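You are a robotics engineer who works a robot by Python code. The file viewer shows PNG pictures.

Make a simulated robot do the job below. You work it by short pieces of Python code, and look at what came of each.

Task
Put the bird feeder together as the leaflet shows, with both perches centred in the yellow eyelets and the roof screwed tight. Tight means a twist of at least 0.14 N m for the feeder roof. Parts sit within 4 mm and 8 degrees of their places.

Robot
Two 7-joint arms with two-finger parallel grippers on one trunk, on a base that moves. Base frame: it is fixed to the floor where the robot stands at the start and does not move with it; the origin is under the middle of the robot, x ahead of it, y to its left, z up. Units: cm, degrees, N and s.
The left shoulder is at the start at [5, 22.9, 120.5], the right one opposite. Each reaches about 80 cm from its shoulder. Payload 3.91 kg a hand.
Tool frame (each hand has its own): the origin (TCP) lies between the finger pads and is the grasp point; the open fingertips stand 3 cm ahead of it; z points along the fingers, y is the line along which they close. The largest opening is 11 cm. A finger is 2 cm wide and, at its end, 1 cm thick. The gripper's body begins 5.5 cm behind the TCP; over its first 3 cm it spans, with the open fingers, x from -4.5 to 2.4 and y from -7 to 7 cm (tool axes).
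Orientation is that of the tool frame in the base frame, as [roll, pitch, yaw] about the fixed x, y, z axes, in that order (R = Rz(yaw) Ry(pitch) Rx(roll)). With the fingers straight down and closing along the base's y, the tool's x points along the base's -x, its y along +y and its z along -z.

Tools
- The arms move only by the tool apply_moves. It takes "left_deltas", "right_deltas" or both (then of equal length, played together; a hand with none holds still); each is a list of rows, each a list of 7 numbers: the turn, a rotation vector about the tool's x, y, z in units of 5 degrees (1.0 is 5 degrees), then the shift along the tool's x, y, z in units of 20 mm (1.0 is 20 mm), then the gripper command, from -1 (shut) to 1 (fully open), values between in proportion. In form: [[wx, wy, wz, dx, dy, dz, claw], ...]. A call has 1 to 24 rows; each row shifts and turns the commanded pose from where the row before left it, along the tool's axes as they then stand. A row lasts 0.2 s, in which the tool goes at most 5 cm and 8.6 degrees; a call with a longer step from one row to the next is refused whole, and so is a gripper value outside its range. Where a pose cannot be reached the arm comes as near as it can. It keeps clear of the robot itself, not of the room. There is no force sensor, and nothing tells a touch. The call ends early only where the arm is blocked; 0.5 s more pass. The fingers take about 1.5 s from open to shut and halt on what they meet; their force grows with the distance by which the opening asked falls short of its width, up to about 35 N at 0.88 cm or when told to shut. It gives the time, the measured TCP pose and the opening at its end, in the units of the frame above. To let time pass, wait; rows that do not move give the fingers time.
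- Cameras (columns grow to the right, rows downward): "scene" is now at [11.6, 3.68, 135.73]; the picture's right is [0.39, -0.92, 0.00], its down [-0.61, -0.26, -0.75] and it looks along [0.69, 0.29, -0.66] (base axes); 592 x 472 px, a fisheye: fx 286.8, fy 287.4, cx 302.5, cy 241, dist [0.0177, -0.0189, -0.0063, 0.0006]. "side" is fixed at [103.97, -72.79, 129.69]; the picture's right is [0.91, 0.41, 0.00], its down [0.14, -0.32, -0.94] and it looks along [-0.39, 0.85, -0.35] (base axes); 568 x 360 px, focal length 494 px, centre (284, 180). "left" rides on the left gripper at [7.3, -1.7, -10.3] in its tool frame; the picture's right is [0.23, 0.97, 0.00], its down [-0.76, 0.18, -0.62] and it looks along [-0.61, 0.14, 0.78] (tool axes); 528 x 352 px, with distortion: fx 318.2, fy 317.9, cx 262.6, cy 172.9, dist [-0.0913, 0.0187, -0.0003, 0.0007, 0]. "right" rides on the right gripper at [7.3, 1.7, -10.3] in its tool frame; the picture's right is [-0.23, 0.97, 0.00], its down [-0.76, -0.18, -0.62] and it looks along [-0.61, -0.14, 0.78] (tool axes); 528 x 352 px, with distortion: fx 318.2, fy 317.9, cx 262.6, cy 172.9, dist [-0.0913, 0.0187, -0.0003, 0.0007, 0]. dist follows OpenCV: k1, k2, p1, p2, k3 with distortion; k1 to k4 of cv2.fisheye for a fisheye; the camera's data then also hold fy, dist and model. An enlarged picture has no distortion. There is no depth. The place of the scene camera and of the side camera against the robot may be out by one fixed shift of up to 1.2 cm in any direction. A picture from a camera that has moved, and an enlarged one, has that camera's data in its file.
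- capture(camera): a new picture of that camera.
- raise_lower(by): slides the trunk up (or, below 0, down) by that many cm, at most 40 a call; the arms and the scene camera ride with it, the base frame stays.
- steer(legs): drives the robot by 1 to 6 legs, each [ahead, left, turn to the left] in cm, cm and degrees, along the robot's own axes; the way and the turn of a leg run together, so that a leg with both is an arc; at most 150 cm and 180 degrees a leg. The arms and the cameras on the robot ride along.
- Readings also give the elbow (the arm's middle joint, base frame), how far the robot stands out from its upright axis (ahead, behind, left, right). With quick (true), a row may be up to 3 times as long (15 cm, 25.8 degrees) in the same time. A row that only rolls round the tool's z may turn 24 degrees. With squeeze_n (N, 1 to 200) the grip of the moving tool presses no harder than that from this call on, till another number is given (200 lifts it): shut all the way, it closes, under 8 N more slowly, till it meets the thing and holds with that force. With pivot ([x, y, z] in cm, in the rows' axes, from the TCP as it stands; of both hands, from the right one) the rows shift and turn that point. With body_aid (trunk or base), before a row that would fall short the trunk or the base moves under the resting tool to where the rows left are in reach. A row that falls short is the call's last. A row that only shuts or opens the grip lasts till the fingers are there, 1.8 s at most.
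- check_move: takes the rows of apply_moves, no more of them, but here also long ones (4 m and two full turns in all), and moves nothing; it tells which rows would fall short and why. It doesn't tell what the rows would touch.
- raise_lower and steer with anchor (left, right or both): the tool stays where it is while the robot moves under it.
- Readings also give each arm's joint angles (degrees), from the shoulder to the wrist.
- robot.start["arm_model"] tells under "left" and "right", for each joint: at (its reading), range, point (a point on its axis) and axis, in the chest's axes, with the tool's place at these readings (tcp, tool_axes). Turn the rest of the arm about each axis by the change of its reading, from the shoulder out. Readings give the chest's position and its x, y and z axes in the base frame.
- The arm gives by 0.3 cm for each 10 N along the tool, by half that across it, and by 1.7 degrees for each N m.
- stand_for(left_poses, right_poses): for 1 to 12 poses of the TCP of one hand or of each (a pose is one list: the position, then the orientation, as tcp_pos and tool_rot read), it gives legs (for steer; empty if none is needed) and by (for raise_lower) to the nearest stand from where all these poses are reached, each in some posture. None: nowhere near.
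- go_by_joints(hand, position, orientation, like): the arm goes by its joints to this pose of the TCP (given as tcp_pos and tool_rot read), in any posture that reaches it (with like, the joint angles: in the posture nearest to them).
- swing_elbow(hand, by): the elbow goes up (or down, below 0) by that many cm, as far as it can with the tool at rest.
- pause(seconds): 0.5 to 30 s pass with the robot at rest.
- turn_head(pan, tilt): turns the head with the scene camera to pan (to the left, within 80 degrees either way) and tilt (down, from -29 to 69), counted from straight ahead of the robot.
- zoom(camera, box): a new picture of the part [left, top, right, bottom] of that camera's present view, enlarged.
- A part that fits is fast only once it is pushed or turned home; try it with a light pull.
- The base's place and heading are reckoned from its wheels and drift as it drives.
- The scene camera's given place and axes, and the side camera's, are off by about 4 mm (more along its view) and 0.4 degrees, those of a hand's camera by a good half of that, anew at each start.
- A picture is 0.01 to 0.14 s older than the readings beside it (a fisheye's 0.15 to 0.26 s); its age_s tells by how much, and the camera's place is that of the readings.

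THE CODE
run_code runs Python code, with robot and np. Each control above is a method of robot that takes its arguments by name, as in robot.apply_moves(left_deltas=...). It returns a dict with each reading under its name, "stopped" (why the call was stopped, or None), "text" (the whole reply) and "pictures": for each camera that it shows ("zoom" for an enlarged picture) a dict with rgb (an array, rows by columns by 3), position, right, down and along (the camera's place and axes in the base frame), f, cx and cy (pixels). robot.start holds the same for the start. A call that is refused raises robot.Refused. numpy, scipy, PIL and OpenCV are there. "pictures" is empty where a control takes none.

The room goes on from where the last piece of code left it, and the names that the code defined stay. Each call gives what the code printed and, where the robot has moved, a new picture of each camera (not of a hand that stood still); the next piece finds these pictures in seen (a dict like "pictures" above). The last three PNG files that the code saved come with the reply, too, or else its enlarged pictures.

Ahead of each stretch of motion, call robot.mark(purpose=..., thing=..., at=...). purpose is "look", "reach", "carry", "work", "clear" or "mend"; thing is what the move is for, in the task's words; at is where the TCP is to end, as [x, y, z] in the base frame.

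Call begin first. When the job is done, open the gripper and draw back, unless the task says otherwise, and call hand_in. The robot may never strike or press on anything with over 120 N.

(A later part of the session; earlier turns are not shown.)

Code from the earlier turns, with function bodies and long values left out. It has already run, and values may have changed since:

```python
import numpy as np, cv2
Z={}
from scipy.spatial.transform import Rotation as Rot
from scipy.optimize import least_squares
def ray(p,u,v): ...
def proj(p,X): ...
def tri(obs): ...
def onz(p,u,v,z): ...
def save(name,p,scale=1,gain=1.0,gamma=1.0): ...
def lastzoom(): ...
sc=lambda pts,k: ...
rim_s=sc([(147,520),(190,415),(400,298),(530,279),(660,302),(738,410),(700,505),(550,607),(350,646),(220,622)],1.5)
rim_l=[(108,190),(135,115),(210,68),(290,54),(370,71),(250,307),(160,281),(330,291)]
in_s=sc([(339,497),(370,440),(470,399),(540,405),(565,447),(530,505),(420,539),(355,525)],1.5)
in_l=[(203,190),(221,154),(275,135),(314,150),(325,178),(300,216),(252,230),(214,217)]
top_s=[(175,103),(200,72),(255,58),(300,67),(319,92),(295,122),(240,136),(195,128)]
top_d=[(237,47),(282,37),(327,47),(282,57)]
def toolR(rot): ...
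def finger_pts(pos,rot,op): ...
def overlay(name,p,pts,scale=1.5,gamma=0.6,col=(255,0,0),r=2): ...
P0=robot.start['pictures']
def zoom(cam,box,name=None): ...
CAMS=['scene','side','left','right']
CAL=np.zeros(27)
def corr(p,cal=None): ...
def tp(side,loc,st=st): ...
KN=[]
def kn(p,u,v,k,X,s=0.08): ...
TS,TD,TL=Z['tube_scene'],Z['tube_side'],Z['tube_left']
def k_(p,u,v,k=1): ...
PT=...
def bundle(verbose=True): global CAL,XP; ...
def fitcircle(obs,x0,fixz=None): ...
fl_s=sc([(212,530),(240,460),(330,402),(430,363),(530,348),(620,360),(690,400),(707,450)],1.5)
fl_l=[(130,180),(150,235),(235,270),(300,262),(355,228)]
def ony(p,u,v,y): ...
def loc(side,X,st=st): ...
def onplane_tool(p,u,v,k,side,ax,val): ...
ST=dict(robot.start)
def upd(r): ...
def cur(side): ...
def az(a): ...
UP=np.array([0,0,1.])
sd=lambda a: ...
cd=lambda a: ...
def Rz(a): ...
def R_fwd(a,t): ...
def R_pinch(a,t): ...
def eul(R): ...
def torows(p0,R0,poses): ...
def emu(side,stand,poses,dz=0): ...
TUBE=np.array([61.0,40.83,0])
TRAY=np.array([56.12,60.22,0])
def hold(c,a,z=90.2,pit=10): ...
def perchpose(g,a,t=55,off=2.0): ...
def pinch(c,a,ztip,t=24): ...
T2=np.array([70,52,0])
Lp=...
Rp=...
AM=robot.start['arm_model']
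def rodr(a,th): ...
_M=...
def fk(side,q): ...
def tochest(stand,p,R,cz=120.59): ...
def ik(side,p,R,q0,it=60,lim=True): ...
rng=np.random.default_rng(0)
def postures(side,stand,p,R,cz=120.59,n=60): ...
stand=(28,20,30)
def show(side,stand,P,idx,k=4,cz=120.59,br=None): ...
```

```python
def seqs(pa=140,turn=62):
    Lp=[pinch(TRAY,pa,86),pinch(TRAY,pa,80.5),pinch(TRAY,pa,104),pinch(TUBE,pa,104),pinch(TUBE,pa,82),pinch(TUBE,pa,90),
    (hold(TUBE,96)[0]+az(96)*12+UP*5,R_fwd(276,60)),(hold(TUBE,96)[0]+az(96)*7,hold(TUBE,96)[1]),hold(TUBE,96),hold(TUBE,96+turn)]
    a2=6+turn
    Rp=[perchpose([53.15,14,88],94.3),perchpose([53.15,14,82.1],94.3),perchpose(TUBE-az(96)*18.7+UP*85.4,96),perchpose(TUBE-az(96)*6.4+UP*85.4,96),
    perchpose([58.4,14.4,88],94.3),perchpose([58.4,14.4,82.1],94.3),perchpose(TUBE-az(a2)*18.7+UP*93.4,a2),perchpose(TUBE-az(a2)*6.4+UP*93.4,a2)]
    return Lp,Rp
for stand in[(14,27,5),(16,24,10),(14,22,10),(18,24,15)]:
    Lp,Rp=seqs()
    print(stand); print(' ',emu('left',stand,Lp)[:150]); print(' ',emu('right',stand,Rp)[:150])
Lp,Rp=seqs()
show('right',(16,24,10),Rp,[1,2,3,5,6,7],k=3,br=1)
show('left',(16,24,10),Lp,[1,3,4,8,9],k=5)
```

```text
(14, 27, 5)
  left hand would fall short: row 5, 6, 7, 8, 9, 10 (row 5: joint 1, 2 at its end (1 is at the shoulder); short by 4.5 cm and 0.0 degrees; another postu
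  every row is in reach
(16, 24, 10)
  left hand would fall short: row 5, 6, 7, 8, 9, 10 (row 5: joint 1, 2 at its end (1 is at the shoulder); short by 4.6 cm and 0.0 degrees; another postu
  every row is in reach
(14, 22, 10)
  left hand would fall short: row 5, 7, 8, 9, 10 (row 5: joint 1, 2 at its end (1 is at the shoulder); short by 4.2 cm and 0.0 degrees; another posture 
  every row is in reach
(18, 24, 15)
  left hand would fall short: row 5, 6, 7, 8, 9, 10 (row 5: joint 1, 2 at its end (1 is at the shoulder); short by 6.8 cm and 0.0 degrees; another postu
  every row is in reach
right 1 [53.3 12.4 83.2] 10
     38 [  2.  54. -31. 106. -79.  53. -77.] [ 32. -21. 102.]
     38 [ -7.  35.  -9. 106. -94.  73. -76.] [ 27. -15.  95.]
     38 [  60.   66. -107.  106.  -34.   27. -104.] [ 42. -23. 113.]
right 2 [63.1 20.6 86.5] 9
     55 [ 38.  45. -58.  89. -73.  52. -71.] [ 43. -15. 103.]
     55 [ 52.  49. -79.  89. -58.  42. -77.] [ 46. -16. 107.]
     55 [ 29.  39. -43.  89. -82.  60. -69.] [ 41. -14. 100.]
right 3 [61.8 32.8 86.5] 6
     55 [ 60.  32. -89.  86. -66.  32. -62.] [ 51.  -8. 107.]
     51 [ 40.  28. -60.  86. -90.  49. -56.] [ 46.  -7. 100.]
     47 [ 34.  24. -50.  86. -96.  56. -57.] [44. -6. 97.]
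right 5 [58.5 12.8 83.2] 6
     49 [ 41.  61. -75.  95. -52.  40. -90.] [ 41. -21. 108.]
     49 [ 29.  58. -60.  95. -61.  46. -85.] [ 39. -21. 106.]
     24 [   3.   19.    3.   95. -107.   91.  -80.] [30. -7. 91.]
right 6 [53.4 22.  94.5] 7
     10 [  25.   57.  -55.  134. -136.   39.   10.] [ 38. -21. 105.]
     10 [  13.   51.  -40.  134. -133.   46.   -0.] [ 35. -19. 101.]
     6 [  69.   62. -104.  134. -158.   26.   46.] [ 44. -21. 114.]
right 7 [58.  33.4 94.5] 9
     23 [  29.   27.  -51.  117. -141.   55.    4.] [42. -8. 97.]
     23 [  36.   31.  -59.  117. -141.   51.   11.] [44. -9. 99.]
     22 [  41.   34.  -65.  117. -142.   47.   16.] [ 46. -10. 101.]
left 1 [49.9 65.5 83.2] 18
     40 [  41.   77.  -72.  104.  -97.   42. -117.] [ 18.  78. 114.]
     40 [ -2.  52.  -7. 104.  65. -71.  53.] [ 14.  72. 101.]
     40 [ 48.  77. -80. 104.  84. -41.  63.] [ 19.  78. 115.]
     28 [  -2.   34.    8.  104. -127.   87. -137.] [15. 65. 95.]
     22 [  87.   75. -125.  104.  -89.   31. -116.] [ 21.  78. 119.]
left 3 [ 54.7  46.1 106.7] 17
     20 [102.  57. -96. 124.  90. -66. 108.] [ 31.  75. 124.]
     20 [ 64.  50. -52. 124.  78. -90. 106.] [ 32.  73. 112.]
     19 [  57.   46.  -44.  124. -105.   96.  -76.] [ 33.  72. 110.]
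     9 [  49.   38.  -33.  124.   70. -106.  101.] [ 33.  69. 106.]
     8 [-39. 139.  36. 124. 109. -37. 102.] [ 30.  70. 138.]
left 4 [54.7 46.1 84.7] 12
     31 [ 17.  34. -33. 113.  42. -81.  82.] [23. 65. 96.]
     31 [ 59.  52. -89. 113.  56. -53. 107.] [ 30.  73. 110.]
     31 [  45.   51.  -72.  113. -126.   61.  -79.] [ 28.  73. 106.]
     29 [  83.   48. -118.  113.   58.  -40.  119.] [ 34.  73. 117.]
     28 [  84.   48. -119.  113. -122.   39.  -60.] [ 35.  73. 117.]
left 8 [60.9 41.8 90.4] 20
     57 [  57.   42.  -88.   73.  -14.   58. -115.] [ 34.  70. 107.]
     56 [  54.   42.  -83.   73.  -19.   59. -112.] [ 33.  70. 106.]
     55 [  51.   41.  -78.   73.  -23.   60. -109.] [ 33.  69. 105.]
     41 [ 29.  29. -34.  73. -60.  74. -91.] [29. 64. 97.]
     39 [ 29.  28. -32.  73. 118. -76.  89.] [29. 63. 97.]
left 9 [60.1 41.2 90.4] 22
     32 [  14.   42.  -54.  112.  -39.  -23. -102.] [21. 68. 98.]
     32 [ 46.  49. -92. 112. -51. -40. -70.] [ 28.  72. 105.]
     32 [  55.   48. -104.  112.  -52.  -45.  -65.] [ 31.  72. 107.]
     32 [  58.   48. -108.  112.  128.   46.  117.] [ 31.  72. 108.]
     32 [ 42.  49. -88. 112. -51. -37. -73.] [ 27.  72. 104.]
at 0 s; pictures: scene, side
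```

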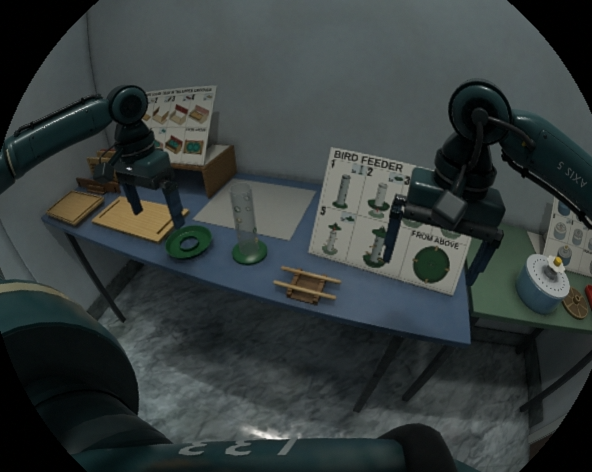

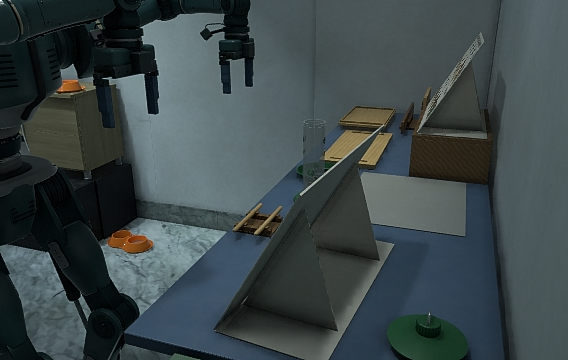

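```python
Lp,Rp=seqs()
print(emu('right',(15,25,0),Rp)[:150])
robot.mark(purpose='reach',thing='tray',at=[52.6,68.8,110.3])
r=upd(robot.steer(legs=[[15,25,0]]))
print(r['text'])
```

```text
every row is in reach
time_s: 3.0
left_tcp_pos: [52.37, 68.85, 110.38]
left_tool_rot: [180.0, 0.0, 179.8]
left_opening: 10.99
left_joint angles: [-13.4, 106.7, 17.8, 106.0, 106.6, -89.0, 20.4]
left_elbow: [23.81, 77.72, 129.26]
right_tcp_pos: [56.05, 22.56, 112.37]
right_tool_rot: [180.0, 0.0, 179.9]
right_opening: 10.99
right_joint angles: [99.7, 19.2, -81.8, 97.5, -79.2, 100.0, -100.2]
right_elbow: [48.82, -6.07, 125.77]
trunk travel left (down, up): [-42.5, 7.8]
robot x, y, heading: [14.29, 25.13, -0.1]
stands out: [46.0, 29.5, 59.0, 37.0]
chest position: [14.47, 25.3, 120.47]
chest axes: [[1.0, -0.0041, 0.0003], [0.0041, 1.0, 0.0002], [-0.0003, -0.0002, 1.0]]
head pan, tilt: [23.0, 41.1]
at 3 s; pictures: scene, right, left, side
```

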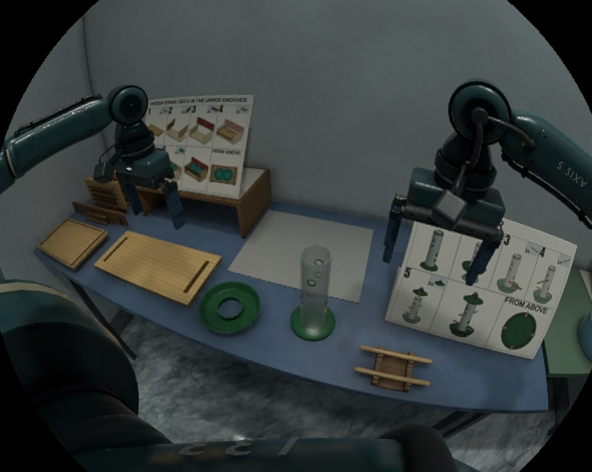

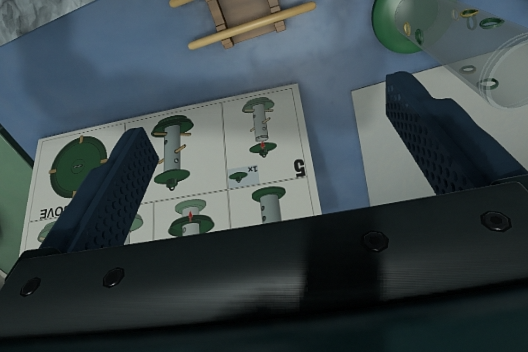

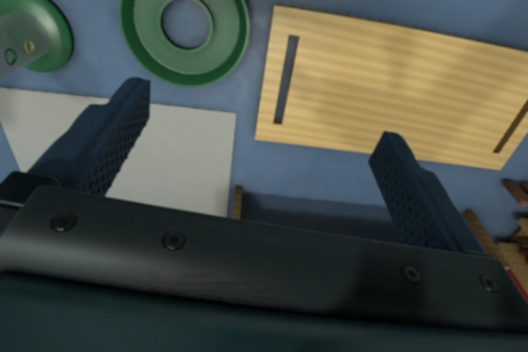

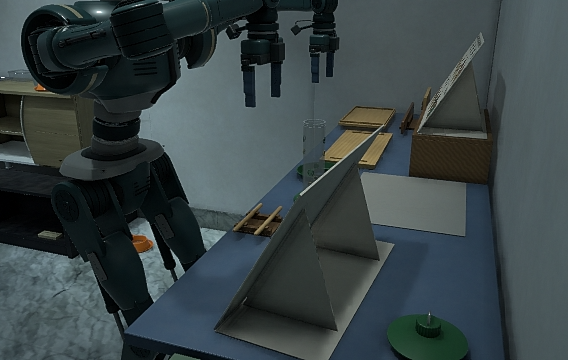

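```python
a=zoom('scene',[490,225,580,315],'l34'); save('a.png',a,1.5,gamma=.6)
a=zoom('scene',[275,240,355,345],'tube2'); save('b.png',a,1.5,gamma=.6)
a=zoom('scene',[192,270,268,346],'ring2'); save('c.png',a,1.5,gamma=.6)
```

```text
at 3 s; pictures: a.png, b.png, c.png
```

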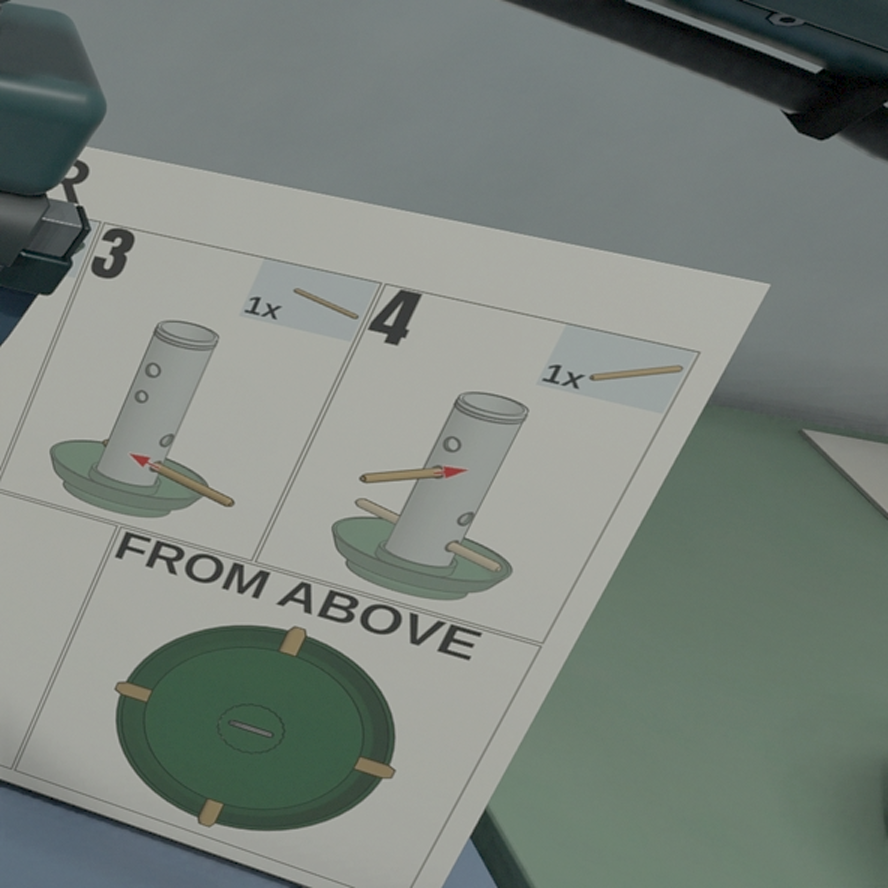

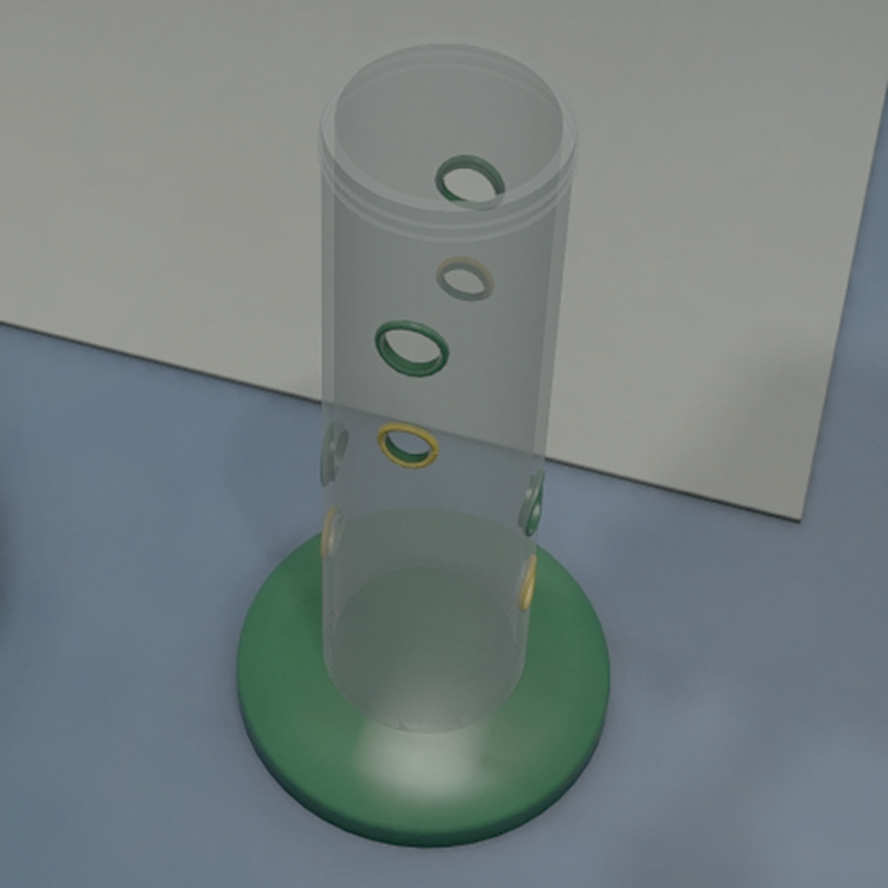

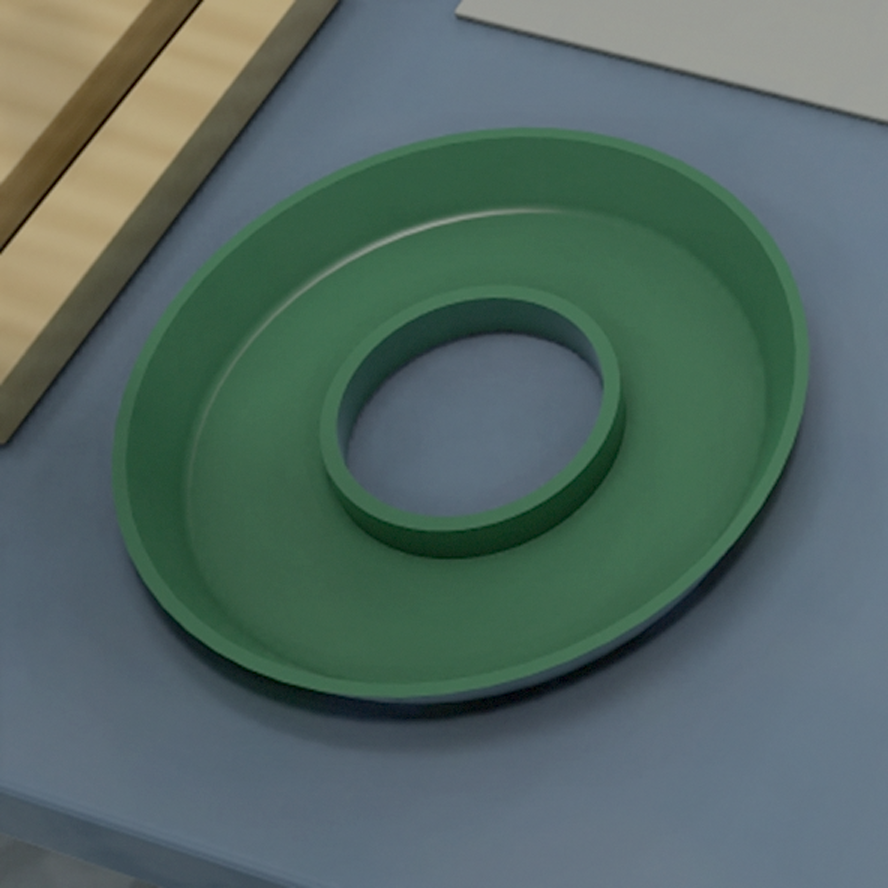

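```python
a=zoom('right',[360,0,528,115],'tube2r'); save('a.png',a,2,gamma=.6)
a=zoom('left',[0,0,260,120],'ring2l'); save('b.png',a,2,gamma=.7)
a=zoom('scene',[348,325,438,415],'rack2'); save('c.png',a,1.5,gamma=.6)
r_=robot.capture(camera='scene'); upd(r_); print(r_['text'])
```

```text
taken
at 3 s; pictures: a.png, b.png, c.png
```

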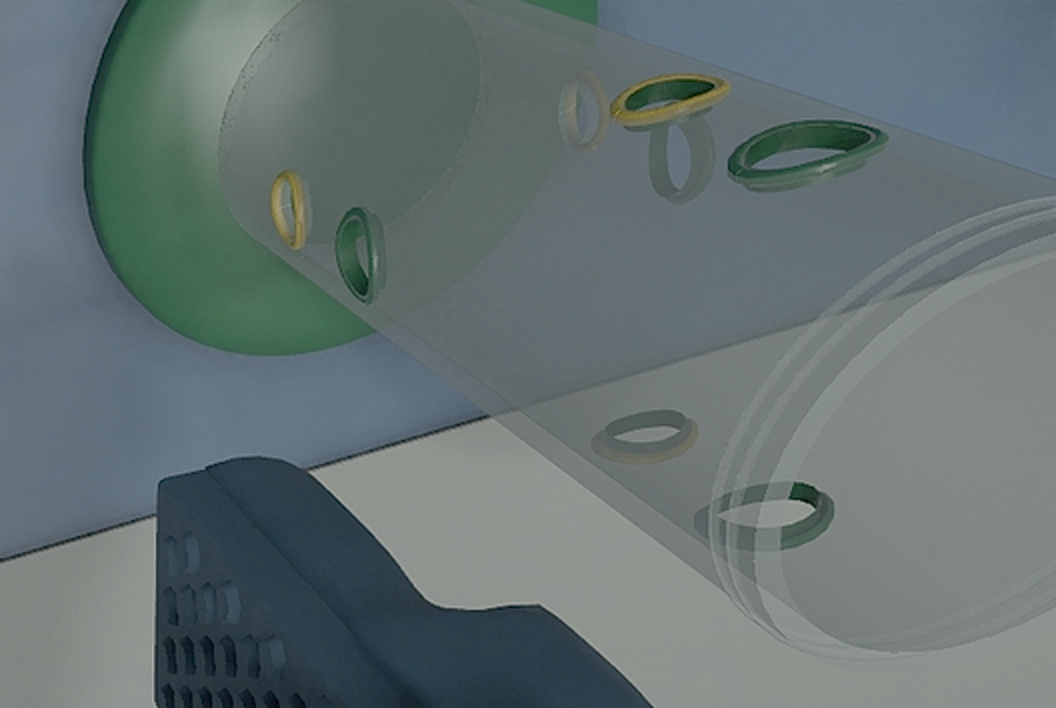

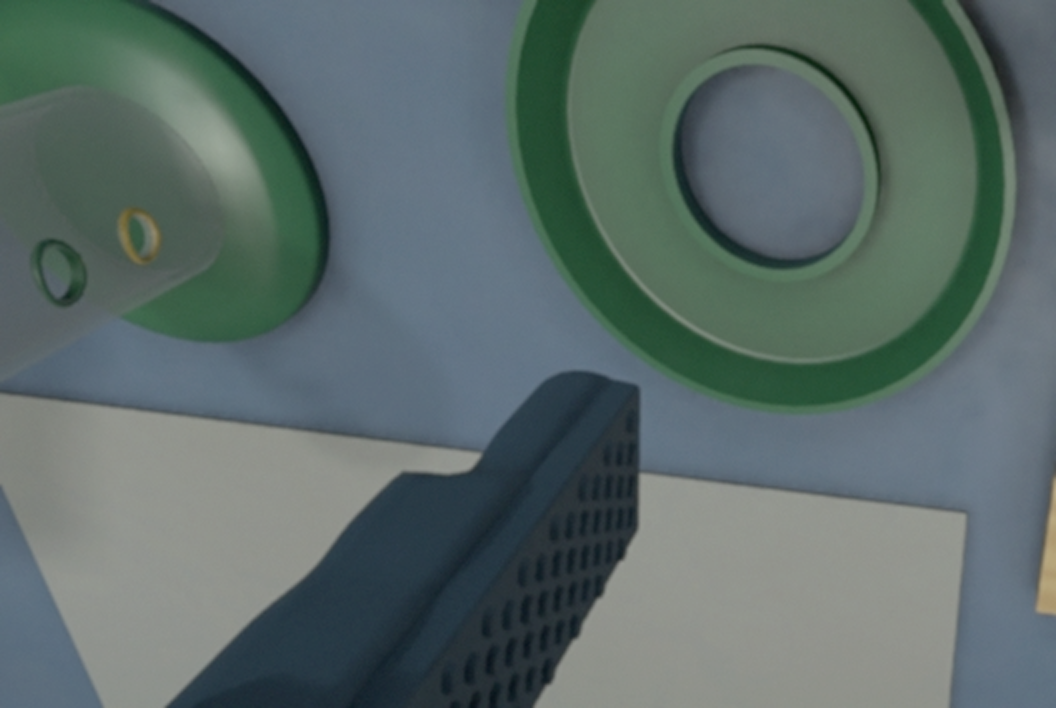

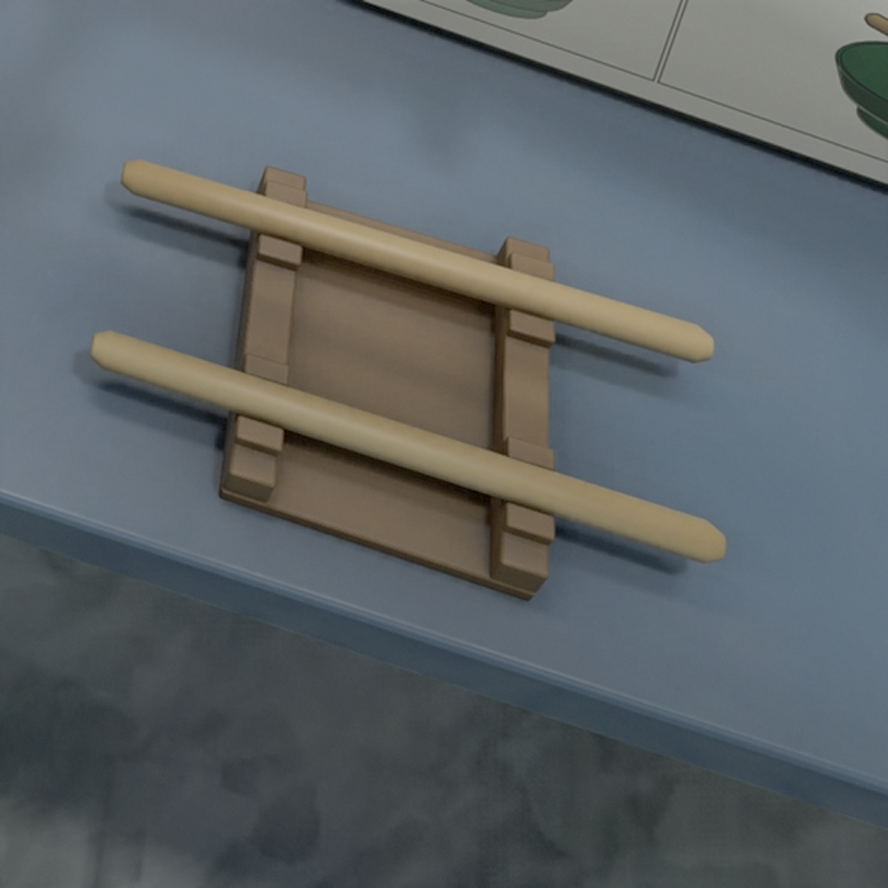

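```python
r=upd(robot.pause(seconds=0.5)); print(r['text'])
for nm,cam,box in[('tube2','scene',[275,240,355,345]),('tube2r','right',[360,0,528,115]),('ring2l','left',[0,0,260,120])]:
    b=robot.zoom(camera=cam,box=box)['pictures']['zoom']; a=Z[nm]
    print(nm,a['position'],b['position'],a['along'],b['along'])
    print(cv2.phaseCorrelate(a['rgb'].mean(2),b['rgb'].mean(2)))
```

```text
time_s: 3.5
left_tcp_pos: [52.42, 68.9, 110.36]
left_tool_rot: [180.0, 0.0, 179.8]
left_opening: 10.99
left_joint angles: [-13.4, 106.7, 17.8, 106.0, 106.6, -89.0, 20.4]
left_elbow: [23.81, 77.72, 129.26]
right_tcp_pos: [56.09, 22.61, 112.35]
right_tool_rot: [180.0, 0.0, 179.9]
right_opening: 10.99
right_joint angles: [99.7, 19.3, -81.8, 97.5, -79.2, 100.0, -100.2]
right_elbow: [48.82, -6.07, 125.77]
trunk travel left (down, up): [-42.5, 7.8]
robot x, y, heading: [14.31, 25.16, -0.1]
stands out: [46.1, 29.5, 59.1, 37.0]
chest position: [14.52, 25.35, 120.47]
chest axes: [[1.0, -0.0041, 0.0], [0.0041, 1.0, 0.0], [0.0, 0.0, 1.0]]
head pan, tilt: [23.0, 41.1]
tube2 [ 26.04  28.88 135.73] [ 26.09  28.93 135.73] [ 0.695   0.291  -0.6575] [ 0.6947  0.2909 -0.6579]
((-0.5416077203034888, -0.5052171219037405), 1.0156207553116832)
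tube2r [ 48.65  24.31 122.8 ] [ 48.7   24.36 122.78] [ 0.6074 -0.1437 -0.7813] [ 0.6071 -0.1438 -0.7814]
((-0.7295704060170465, -0.6057606098023598), 0.9543123747471388)
ring2l [ 45.1   67.15 120.64] [ 45.14  67.2  120.61] [ 0.6084  0.14   -0.7812] [ 0.6082  0.1399 -0.7814]
((-0.5952160067324144, -0.29537667349177354), 1.0629130185771858)
at 4 s; pictures: scene, side, 057_zoom.png, 058_zoom.png, 059_zoom.png
```

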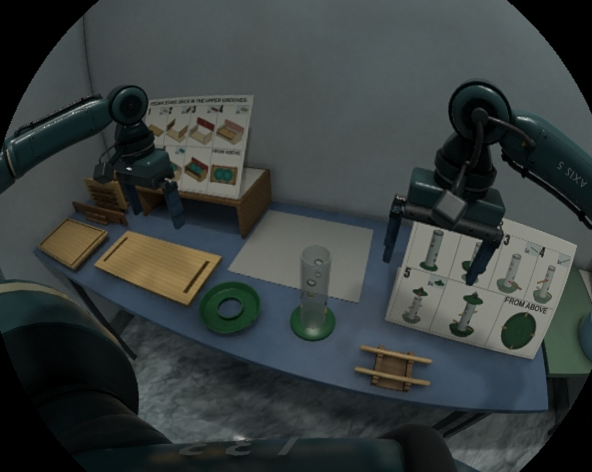

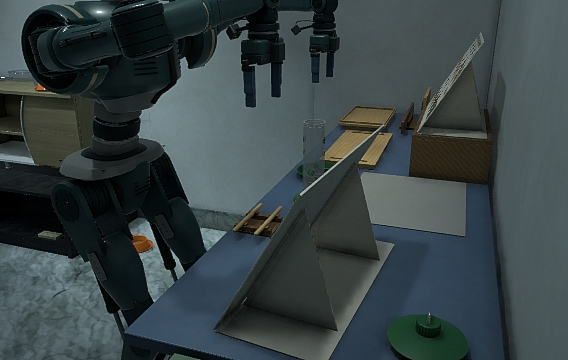

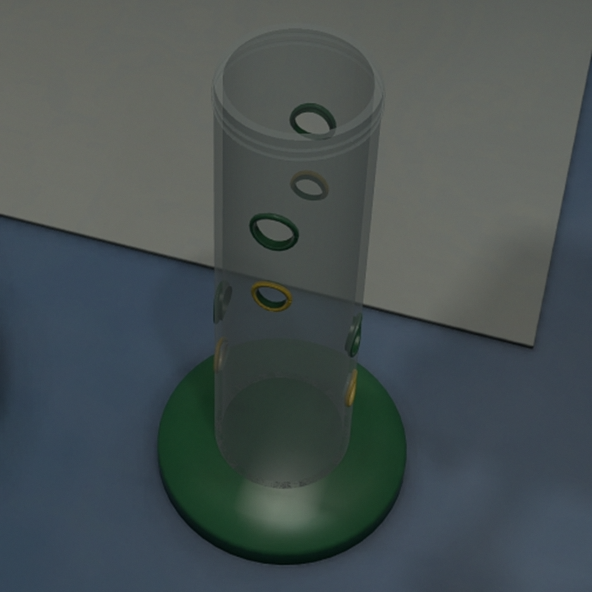

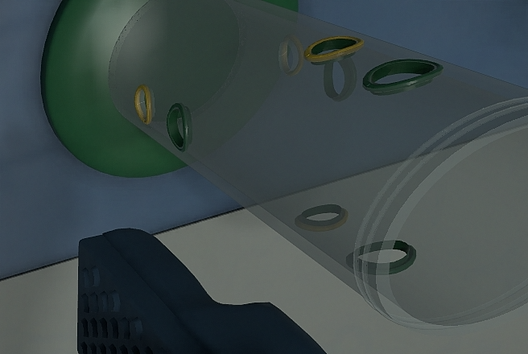

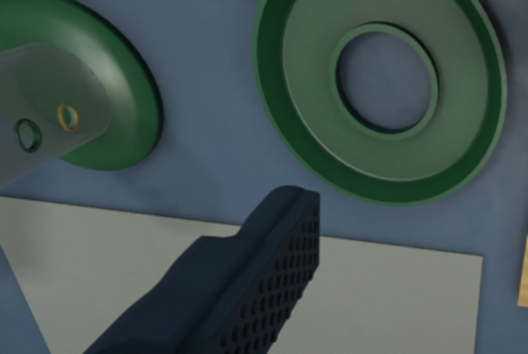

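```python
STAND=1
for nm in('tube2','ring2','rack2','l34','tube2r','ring2l'):
    Z[nm]['stand']=1; Z[nm]['position']=Z[nm]['position']+np.array([.04,.04,0])
def zoom(cam,box,name=None):
    z=robot.zoom(camera=cam,box=box)['pictures']['zoom']; z['cam']=cam; z['stand']=0 if cam=='side' else STAND
    if name: Z[name]=z
    return z
def upd(r):
    for k,v in r.items():
        if k not in('pictures','text'): ST[k]=v
    for k,p in r.get('pictures',{}).items():
        if k in CAMS: p['cam']=k; p['stand']=0 if k=='side' else STAND
    return r
CAL=np.r_[CAL[:27],np.zeros(9)]
PIV=np.array([55.,35,0])
def drift(s,cal):
    if s==0: return np.eye(3),np.zeros(3)
    d=cal[27+3*(s-1):30+3*(s-1)]; R=Rz(d[2]); return R,PIV-R@PIV+np.array([d[0],d[1],0])
def tocur(s,cal):
    Ra,ta=drift(s,cal); Rb,tb=drift(STAND,cal); return Rb.T@Ra,Rb.T@(ta-tb)
def corr(p,cal=None):
    cal=CAL if cal is None else cal
    i=CAMS.index(p['cam']); q=cal[6*i:6*i+6]
    M=np.stack([p['right'],p['down'],p['along']],1).astype(float)
    M2=M@Rot.from_rotvec(np.radians(q[:3])).as_matrix()
    o=np.array(p['position'],float)+M@q[3:]+(cal[24:27] if i<2 else 0)
    R,t=tocur(p.get('stand',0),cal); M2=R@M2; o=R@o+t
    r=dict(p); r.update(position=o,right=M2[:,0],down=M2[:,1],along=M2[:,2]); return r
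C=corr
KN=[k if len(k)==6 else (*k,0) for k in KN]
def kn(p,u,v,k,X,s=0.08): KN.append((p,(u+.5)/k-.5,(v+.5)/k-.5,np.array(X),s,STAND))
def bundle(verbose=True):
    global CAL,XP
    names=list(PT); X0=np.array([tri([(corr(p),u,v) for p,u,v in PT[n]])[0] for n in names]).ravel()
    sig=np.array([.3,.3,.3,.3,.3,.5]*2+[.2,.2,.2,.2,.2,.4]*2+[.6]*3+[1,1,1]*3); N=len(sig)
    def res(q):
        cal=q[:N]; X=q[N:].reshape(-1,3); r=list(cal/sig); cache={}
        def C(p):
            if id(p) not in cache: cache[id(p)]=corr(p,cal)
            return cache[id(p)]
        for p,u,v,Xk,s,sn in KN:
            R,t=tocur(sn,cal); Xk=R@Xk+t
            c=C(p); d=(Xk-c['position'])@c['along']; r+=list((proj(c,Xk)[0]-[u,v])*d/c['f']/s)
        for n,x in zip(names,X):
            for p,u,v in PT[n]:
                c=C(p); d=(x-c['position'])@c['along']; s=np.hypot(0.05,0.8*d/c['f'])
                r+=list((proj(c,x)[0]-[u,v])*d/c['f']/s)
        return np.array(r)
    s=least_squares(res,np.r_[CAL,X0],loss='soft_l1',max_nfev=25)
    CAL=s.x[:N]; XP=dict(zip(names,s.x[N:].reshape(-1,3)))
    print(CAL[:24].reshape(4,6).round(2),CAL[24:].round(2),'rms',np.sqrt(np.mean(s.fun**2)).round(2))
    if verbose:
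        for n in names: print(n,tri([(corr(p),u,v) for p,u,v in PT[n]]))
T2s,T2r,R2l,R2s,K2=Z['tube2'],Z['tube2r'],Z['ring2l'],Z['ring2'],Z['rack2']
PT['uyn']+=[k_(T2s,408,445,1.5),k_(T2r,671,99,2)]
PT['uyf']+=[k_(T2s,465,277,1.5),k_(T2r,645,440,2)]
PT['ugn']+=[k_(T2s,412,348,1.5),k_(T2r,808,151,2)]
PT['ugf']+=[k_(T2s,470,181,1.5),k_(T2r,765,520,2)]
PT['lgr']+=[k_(T2s,535,504,1.5),k_(T2r,356,256,2)]
PT['lgl']+=[k_(T2s,329,454,1.5),k_(T2r,683,156,2),k_(R2l,58,272,2)]
PT['lyr']+=[k_(T2s,529,582,1.5),k_(T2r,288,209,2)]
PT['lyl']+=[k_(T2s,328,535,1.5),k_(T2r,587,111,2),k_(R2l,139,236,2)]
PT['sheetNR']+=[k_(T2s,802,519,1.5)]
PT['sheetNL']+=[k_(R2s,456,14,1.5),k_(R2l,966,513,2)]
PT['nearR']+=[k_(K2,724,546,1.5)];PT['farR']+=[k_(K2,712,347,1.5)];PT['nearL']+=[k_(K2,93,347,1.5)];PT['farL']+=[k_(K2,123,174,1.5)]
del PT['top']
bundle()
a=zoom('side',[225,30,350,125],'f_side2'); overlay('a.png',C(a),np.vstack([finger_pts(ST[s+'_tcp_pos'],ST[s+'_tool_rot'],11) for s in('left','right')]),2)
a=zoom('side',[20,60,260,360],'body2'); save('b.png',a,2,gamma=.5)
```

```text
[[ 0.12 -0.16 -0.04  0.05  0.2  -0.16]
 [ 0.03 -0.24  0.22  0.41 -0.21 -0.25]
 [ 0.14 -0.08 -0.16 -0.22 -0.03  0.14]
 [ 0.29  0.24 -0.38 -0.12  0.12  0.92]] [ 0.56 -0.19  0.56 -0.01  0.31 -0.11  0.   -0.    0.    0.   -0.   -0.  ] rms 0.81
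nearR (array([53.31, 12.11, 82.05]), [0.16, 0.07, 0.28, 0.06, 0.07])
farR (array([58.58, 12.51, 82.06]), [0.08, 0.04, 0.03, 0.02])
nearL (array([52.08, 28.03, 82.01]), [0.04, 0.04, 0.02, 0.03])
farL (array([57.28, 28.48, 82.  ]), [0.03, 0.05, 0.02, 0.03])
uyn (array([58.38, 40.32, 93.2 ]), [0.06, 0.06, 0.07, 0.03, 0.03])
uyf (array([63.72, 40.85, 93.3 ]), [0.03, 0.02, 0.04, 0.01])
ugn (array([58.4 , 40.29, 96.64]), [0.05, 0.05, 0.03, 0.02])
ugf (array([63.73, 40.87, 96.63]), [0.05, 0.06, 0.06, 0.04])
lgr (array([61.32, 37.94, 88.56]), [0.05, 0.03, 0.08, 0.03, 0.08])
lgl (array([60.75, 43.29, 88.63]), [0.07, 0.09, 0.08, 0.08, 0.09, 0.06])
lyr (array([61.3 , 37.9 , 85.26]), [0.04, 0.02, 0.1, 0.03, 0.06])
lyl (array([60.75, 43.34, 85.22]), [0.06, 0.09, 0.03, 0.11, 0.04, 0.06])
sheetNL (array([66.88, 68.03, 79.92]), [0.08, 0.06, 0.07, 0.08])
sheetNR (array([70.28, 32.15, 79.77]), [0.04, 0.04, 0.02])
tabR (array([ 53.41, -23.1 ,  79.43]), [0.17, 0.17, 0.17])
leafBR (array([ 66.62, -17.08,  80.13]), [0.06, 0.03, 0.09])
leafTL (array([ 82.25,  24.66, 106.17]), [0.0, 0.0])
boardNR (array([69.7 , 71.61, 81.34]), [0.12, 0.1, 0.03])
at 4 s; pictures: a.png, b.png
```

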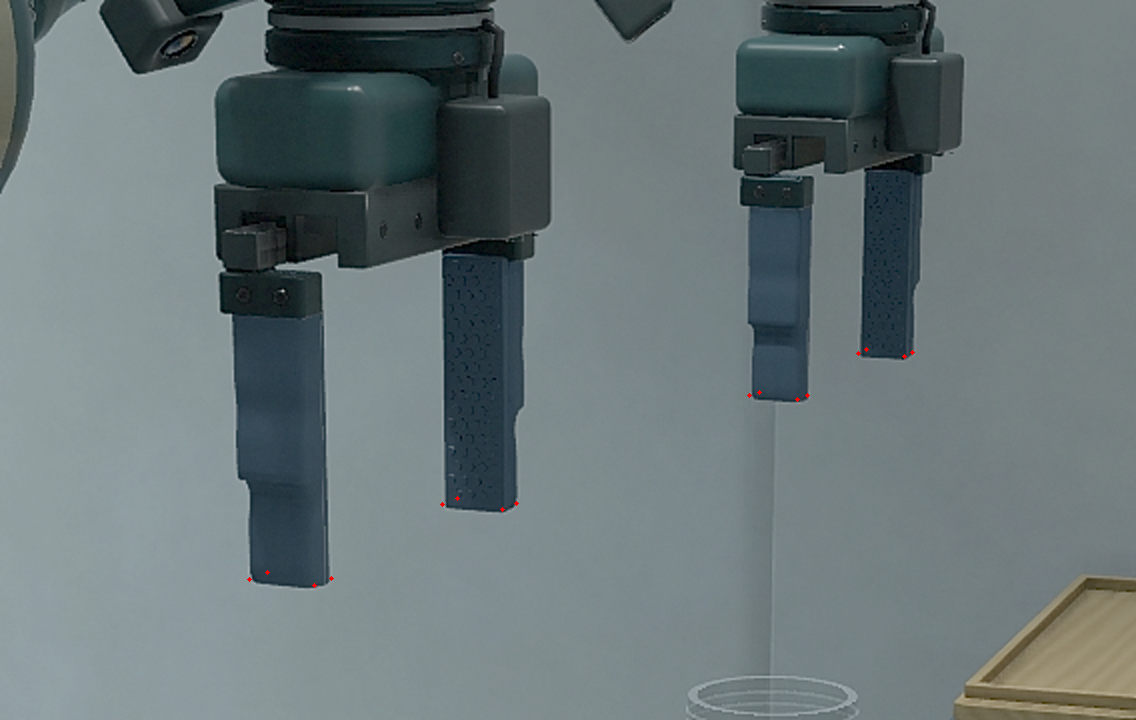

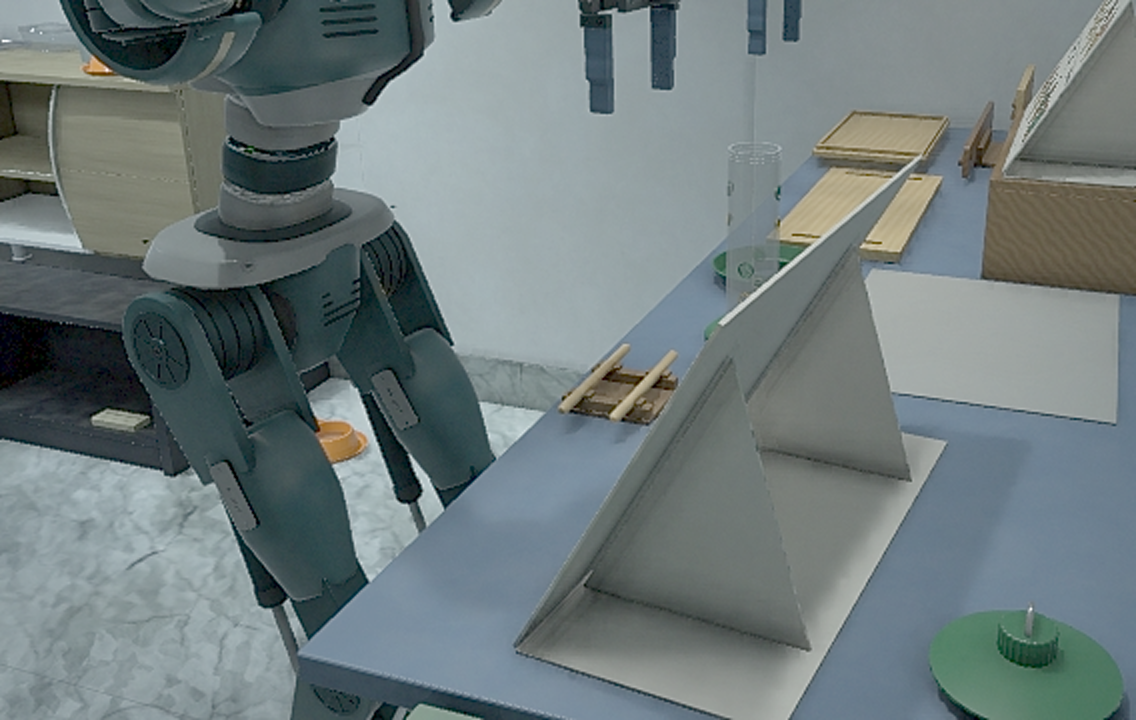

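```python
def sc(pts,k): return [((u+.5)/k-.5,(v+.5)/k-.5) for u,v in pts]
rim2=sc([(112,470),(150,335),(270,208),(420,138),(540,127),(680,160),(775,245),(810,360),(775,485),(650,617),(400,699),(250,672),(150,588)],1.5)
rim2l=sc([(507,100),(530,220),(620,342),(720,398),(810,414),(920,382),(995,285),(1015,180),(995,70)],2)
print('rim',fitcircle([(Z['ring_scene'],rim_s),(Z['ring_left'],rim_l),(R2s,rim2),(R2l,rim2l)],[55,57,80,7]))
ci2=sc([(336,430),(365,358),(430,311),(500,297),(570,317),(605,380),(570,462),(500,507),(430,517),(365,493)],1.5)
ci2l=sc([(673,140),(695,88),(755,65),(830,100),(864,180),(845,240),(790,267),(710,232)],2)
print('collar in',fitcircle([(Z['ring_scene'],in_s),(Z['ring_left'],in_l),(R2s,ci2),(R2l,ci2l)],[55,57,80,3]))
fl2=sc([(187,490),(215,385),(290,297),(400,233),(520,209),(640,222),(730,285),(766,390),(215,605),(290,667)],1.5)
fl2l=sc([(568,100),(595,215),(680,318),(800,361),(900,332),(965,250),(977,170)],2)
print('floor',fitcircle([(Z['ring_scene'],fl_s),(Z['ring_left'],fl_l),(R2s,fl2),(R2l,fl2l)],[55,57,80,6]))
cb2=sc([(347,450),(385,385),(450,341),(510,331),(570,346)],1.5)
print('collar bottom',fitcircle([(R2s,cb2),(R2l,sc([(684,150),(705,210),(780,259)],2)),(Z['ring_left'],[(215,207),(250,215),(290,205)])],[55,57,80,3]))
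t2=sc([(319,130),(345,72),(400,43),(450,38),(520,60),(565,100),(577,140),(545,188),(450,211),(360,188)],1.5)
t2r=sc([(757,545),(790,440),(870,338),(960,275),(1050,243),(790,622),(880,656)],2)
print('tube top',fitcircle([(TS,top_s),(TD,top_d),(T2s,t2),(T2r,t2r)],[60,41,100,3]))
t2i=sc([(335,125),(360,75),(450,44),(530,70),(563,130),(530,180),(450,197),(370,178)],1.5)
print('tube top inner',fitcircle([(T2s,t2i)],[60,41,100,3],fixz=101.2))
print('axis from eyelets',np.mean([XP[n] for n in('uyn','uyf','ugn','ugf')],0),np.mean([XP[n] for n in('lyr','lyl','lgr','lgl')],0))
for a_,b_ in(('uyn','uyf'),('ugn','ugf'),('lyr','lyl'),('lgr','lgl'),('nearR','nearL'),('farR','farL')):
    d=XP[b_]-XP[a_]; print(a_,np.degrees(np.arctan2(d[1],d[0])).round(1),np.linalg.norm(d).round(2))
D=C(P0['side']); B=C(Z['body2'])
for nm,(u,v) in dict(rthigh0=(290,390),rthigh1=(320,440),rthigh2=(345,500),rthigh3=(360,560),lthigh0=(440,330),lthigh1=(470,380),lthigh2=(492,455),chest=(432,20)).items():
    print(nm,[ony(B,u/2,v/2,25.2+y)-[14.4,25.2,0] for y in((-14,-10,-6) if nm[0]=='r' else (6,10,14))])
```

```text
rim (array([56.1 , 60.04, 81.66,  7.65]), np.float64(0.089))
collar in (array([56.11, 60.04, 81.05,  2.94]), np.float64(0.056))
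floor (array([56.03, 60.04, 80.09,  6.49]), np.float64(0.103))
collar bottom (array([56.2 , 60.12, 79.37,  3.12]), np.float64(0.031))
tube top (array([ 60.93,  40.53, 101.24,   2.79]), np.float64(0.157))
tube top inner (array([ 61.1 ,  40.58, 101.2 ,   2.48]), np.float64(0.044))
axis from eyelets [61.06618216 40.59304737 94.93191798] [61.04605638 40.61709181 86.89311476]
uyn 5.6 5.37
ugn 6.3 5.38
lyr 95.5 5.47
lgr 95.9 5.38
nearR 94.6 15.99
farR 94.6 16.03
rthigh0 [array([  7. , -14. ,  78.3]), array([  3. , -10. ,  75.9]), array([-1. , -6. , 73.4])]
rthigh1 [array([ 10.2, -14. ,  73.2]), array([  6.4, -10. ,  70.5]), array([ 2.6, -6. , 67.8])]
rthigh2 [array([ 12.6, -14. ,  66.7]), array([  8.9, -10. ,  63.7]), array([ 5.2, -6. , 60.6])]
rthigh3 [array([ 13.7, -14. ,  59.7]), array([ 10.1, -10. ,  56.3]), array([ 6.4, -6. , 52.9])]
lthigh0 [array([11.4,  6. , 78.3]), array([ 8.4, 10. , 76.3]), array([ 5.4, 14. , 74.3])]
lthigh1 [array([15.2,  6. , 72.6]), array([12.3, 10. , 70.4]), array([ 9.4, 14. , 68.2])]
lthigh2 [array([17.5,  6. , 63.3]), array([14.7, 10. , 60.7]), array([11.9, 14. , 58.1])]
chest [array([ 13.7,   6. , 113.9]), array([ 10.7,  10. , 113.3]), array([  7.7,  14. , 112.7])]
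at 4 s; pictures: none, as the robot has not moved
```

```python
TRAY=np.array([56.1,60.04,0]); TUBE=np.array([61.06,40.60,0])
def circ(c,r,z,n=60): 
    t=np.linspace(0,2*np.pi,n,endpoint=False); return np.stack([c[0]+r*np.cos(t),c[1]+r*np.sin(t),z+0*t],1)
a=zoom('side',[292,155,322,180],'tray_side')
pts=np.vstack([circ(TRAY,7.65,81.66,120),circ(TRAY,6.6,79.55,120)])
overlay('a.png',C(a),pts,2,.5,r=1); overlay('b.png',C(Z['ring_scene']),pts,2,.5,r=1); overlay('c.png',C(R2s),pts,2,.5,r=1)
```

```text
at 4 s; pictures: a.png, b.png, c.png
```

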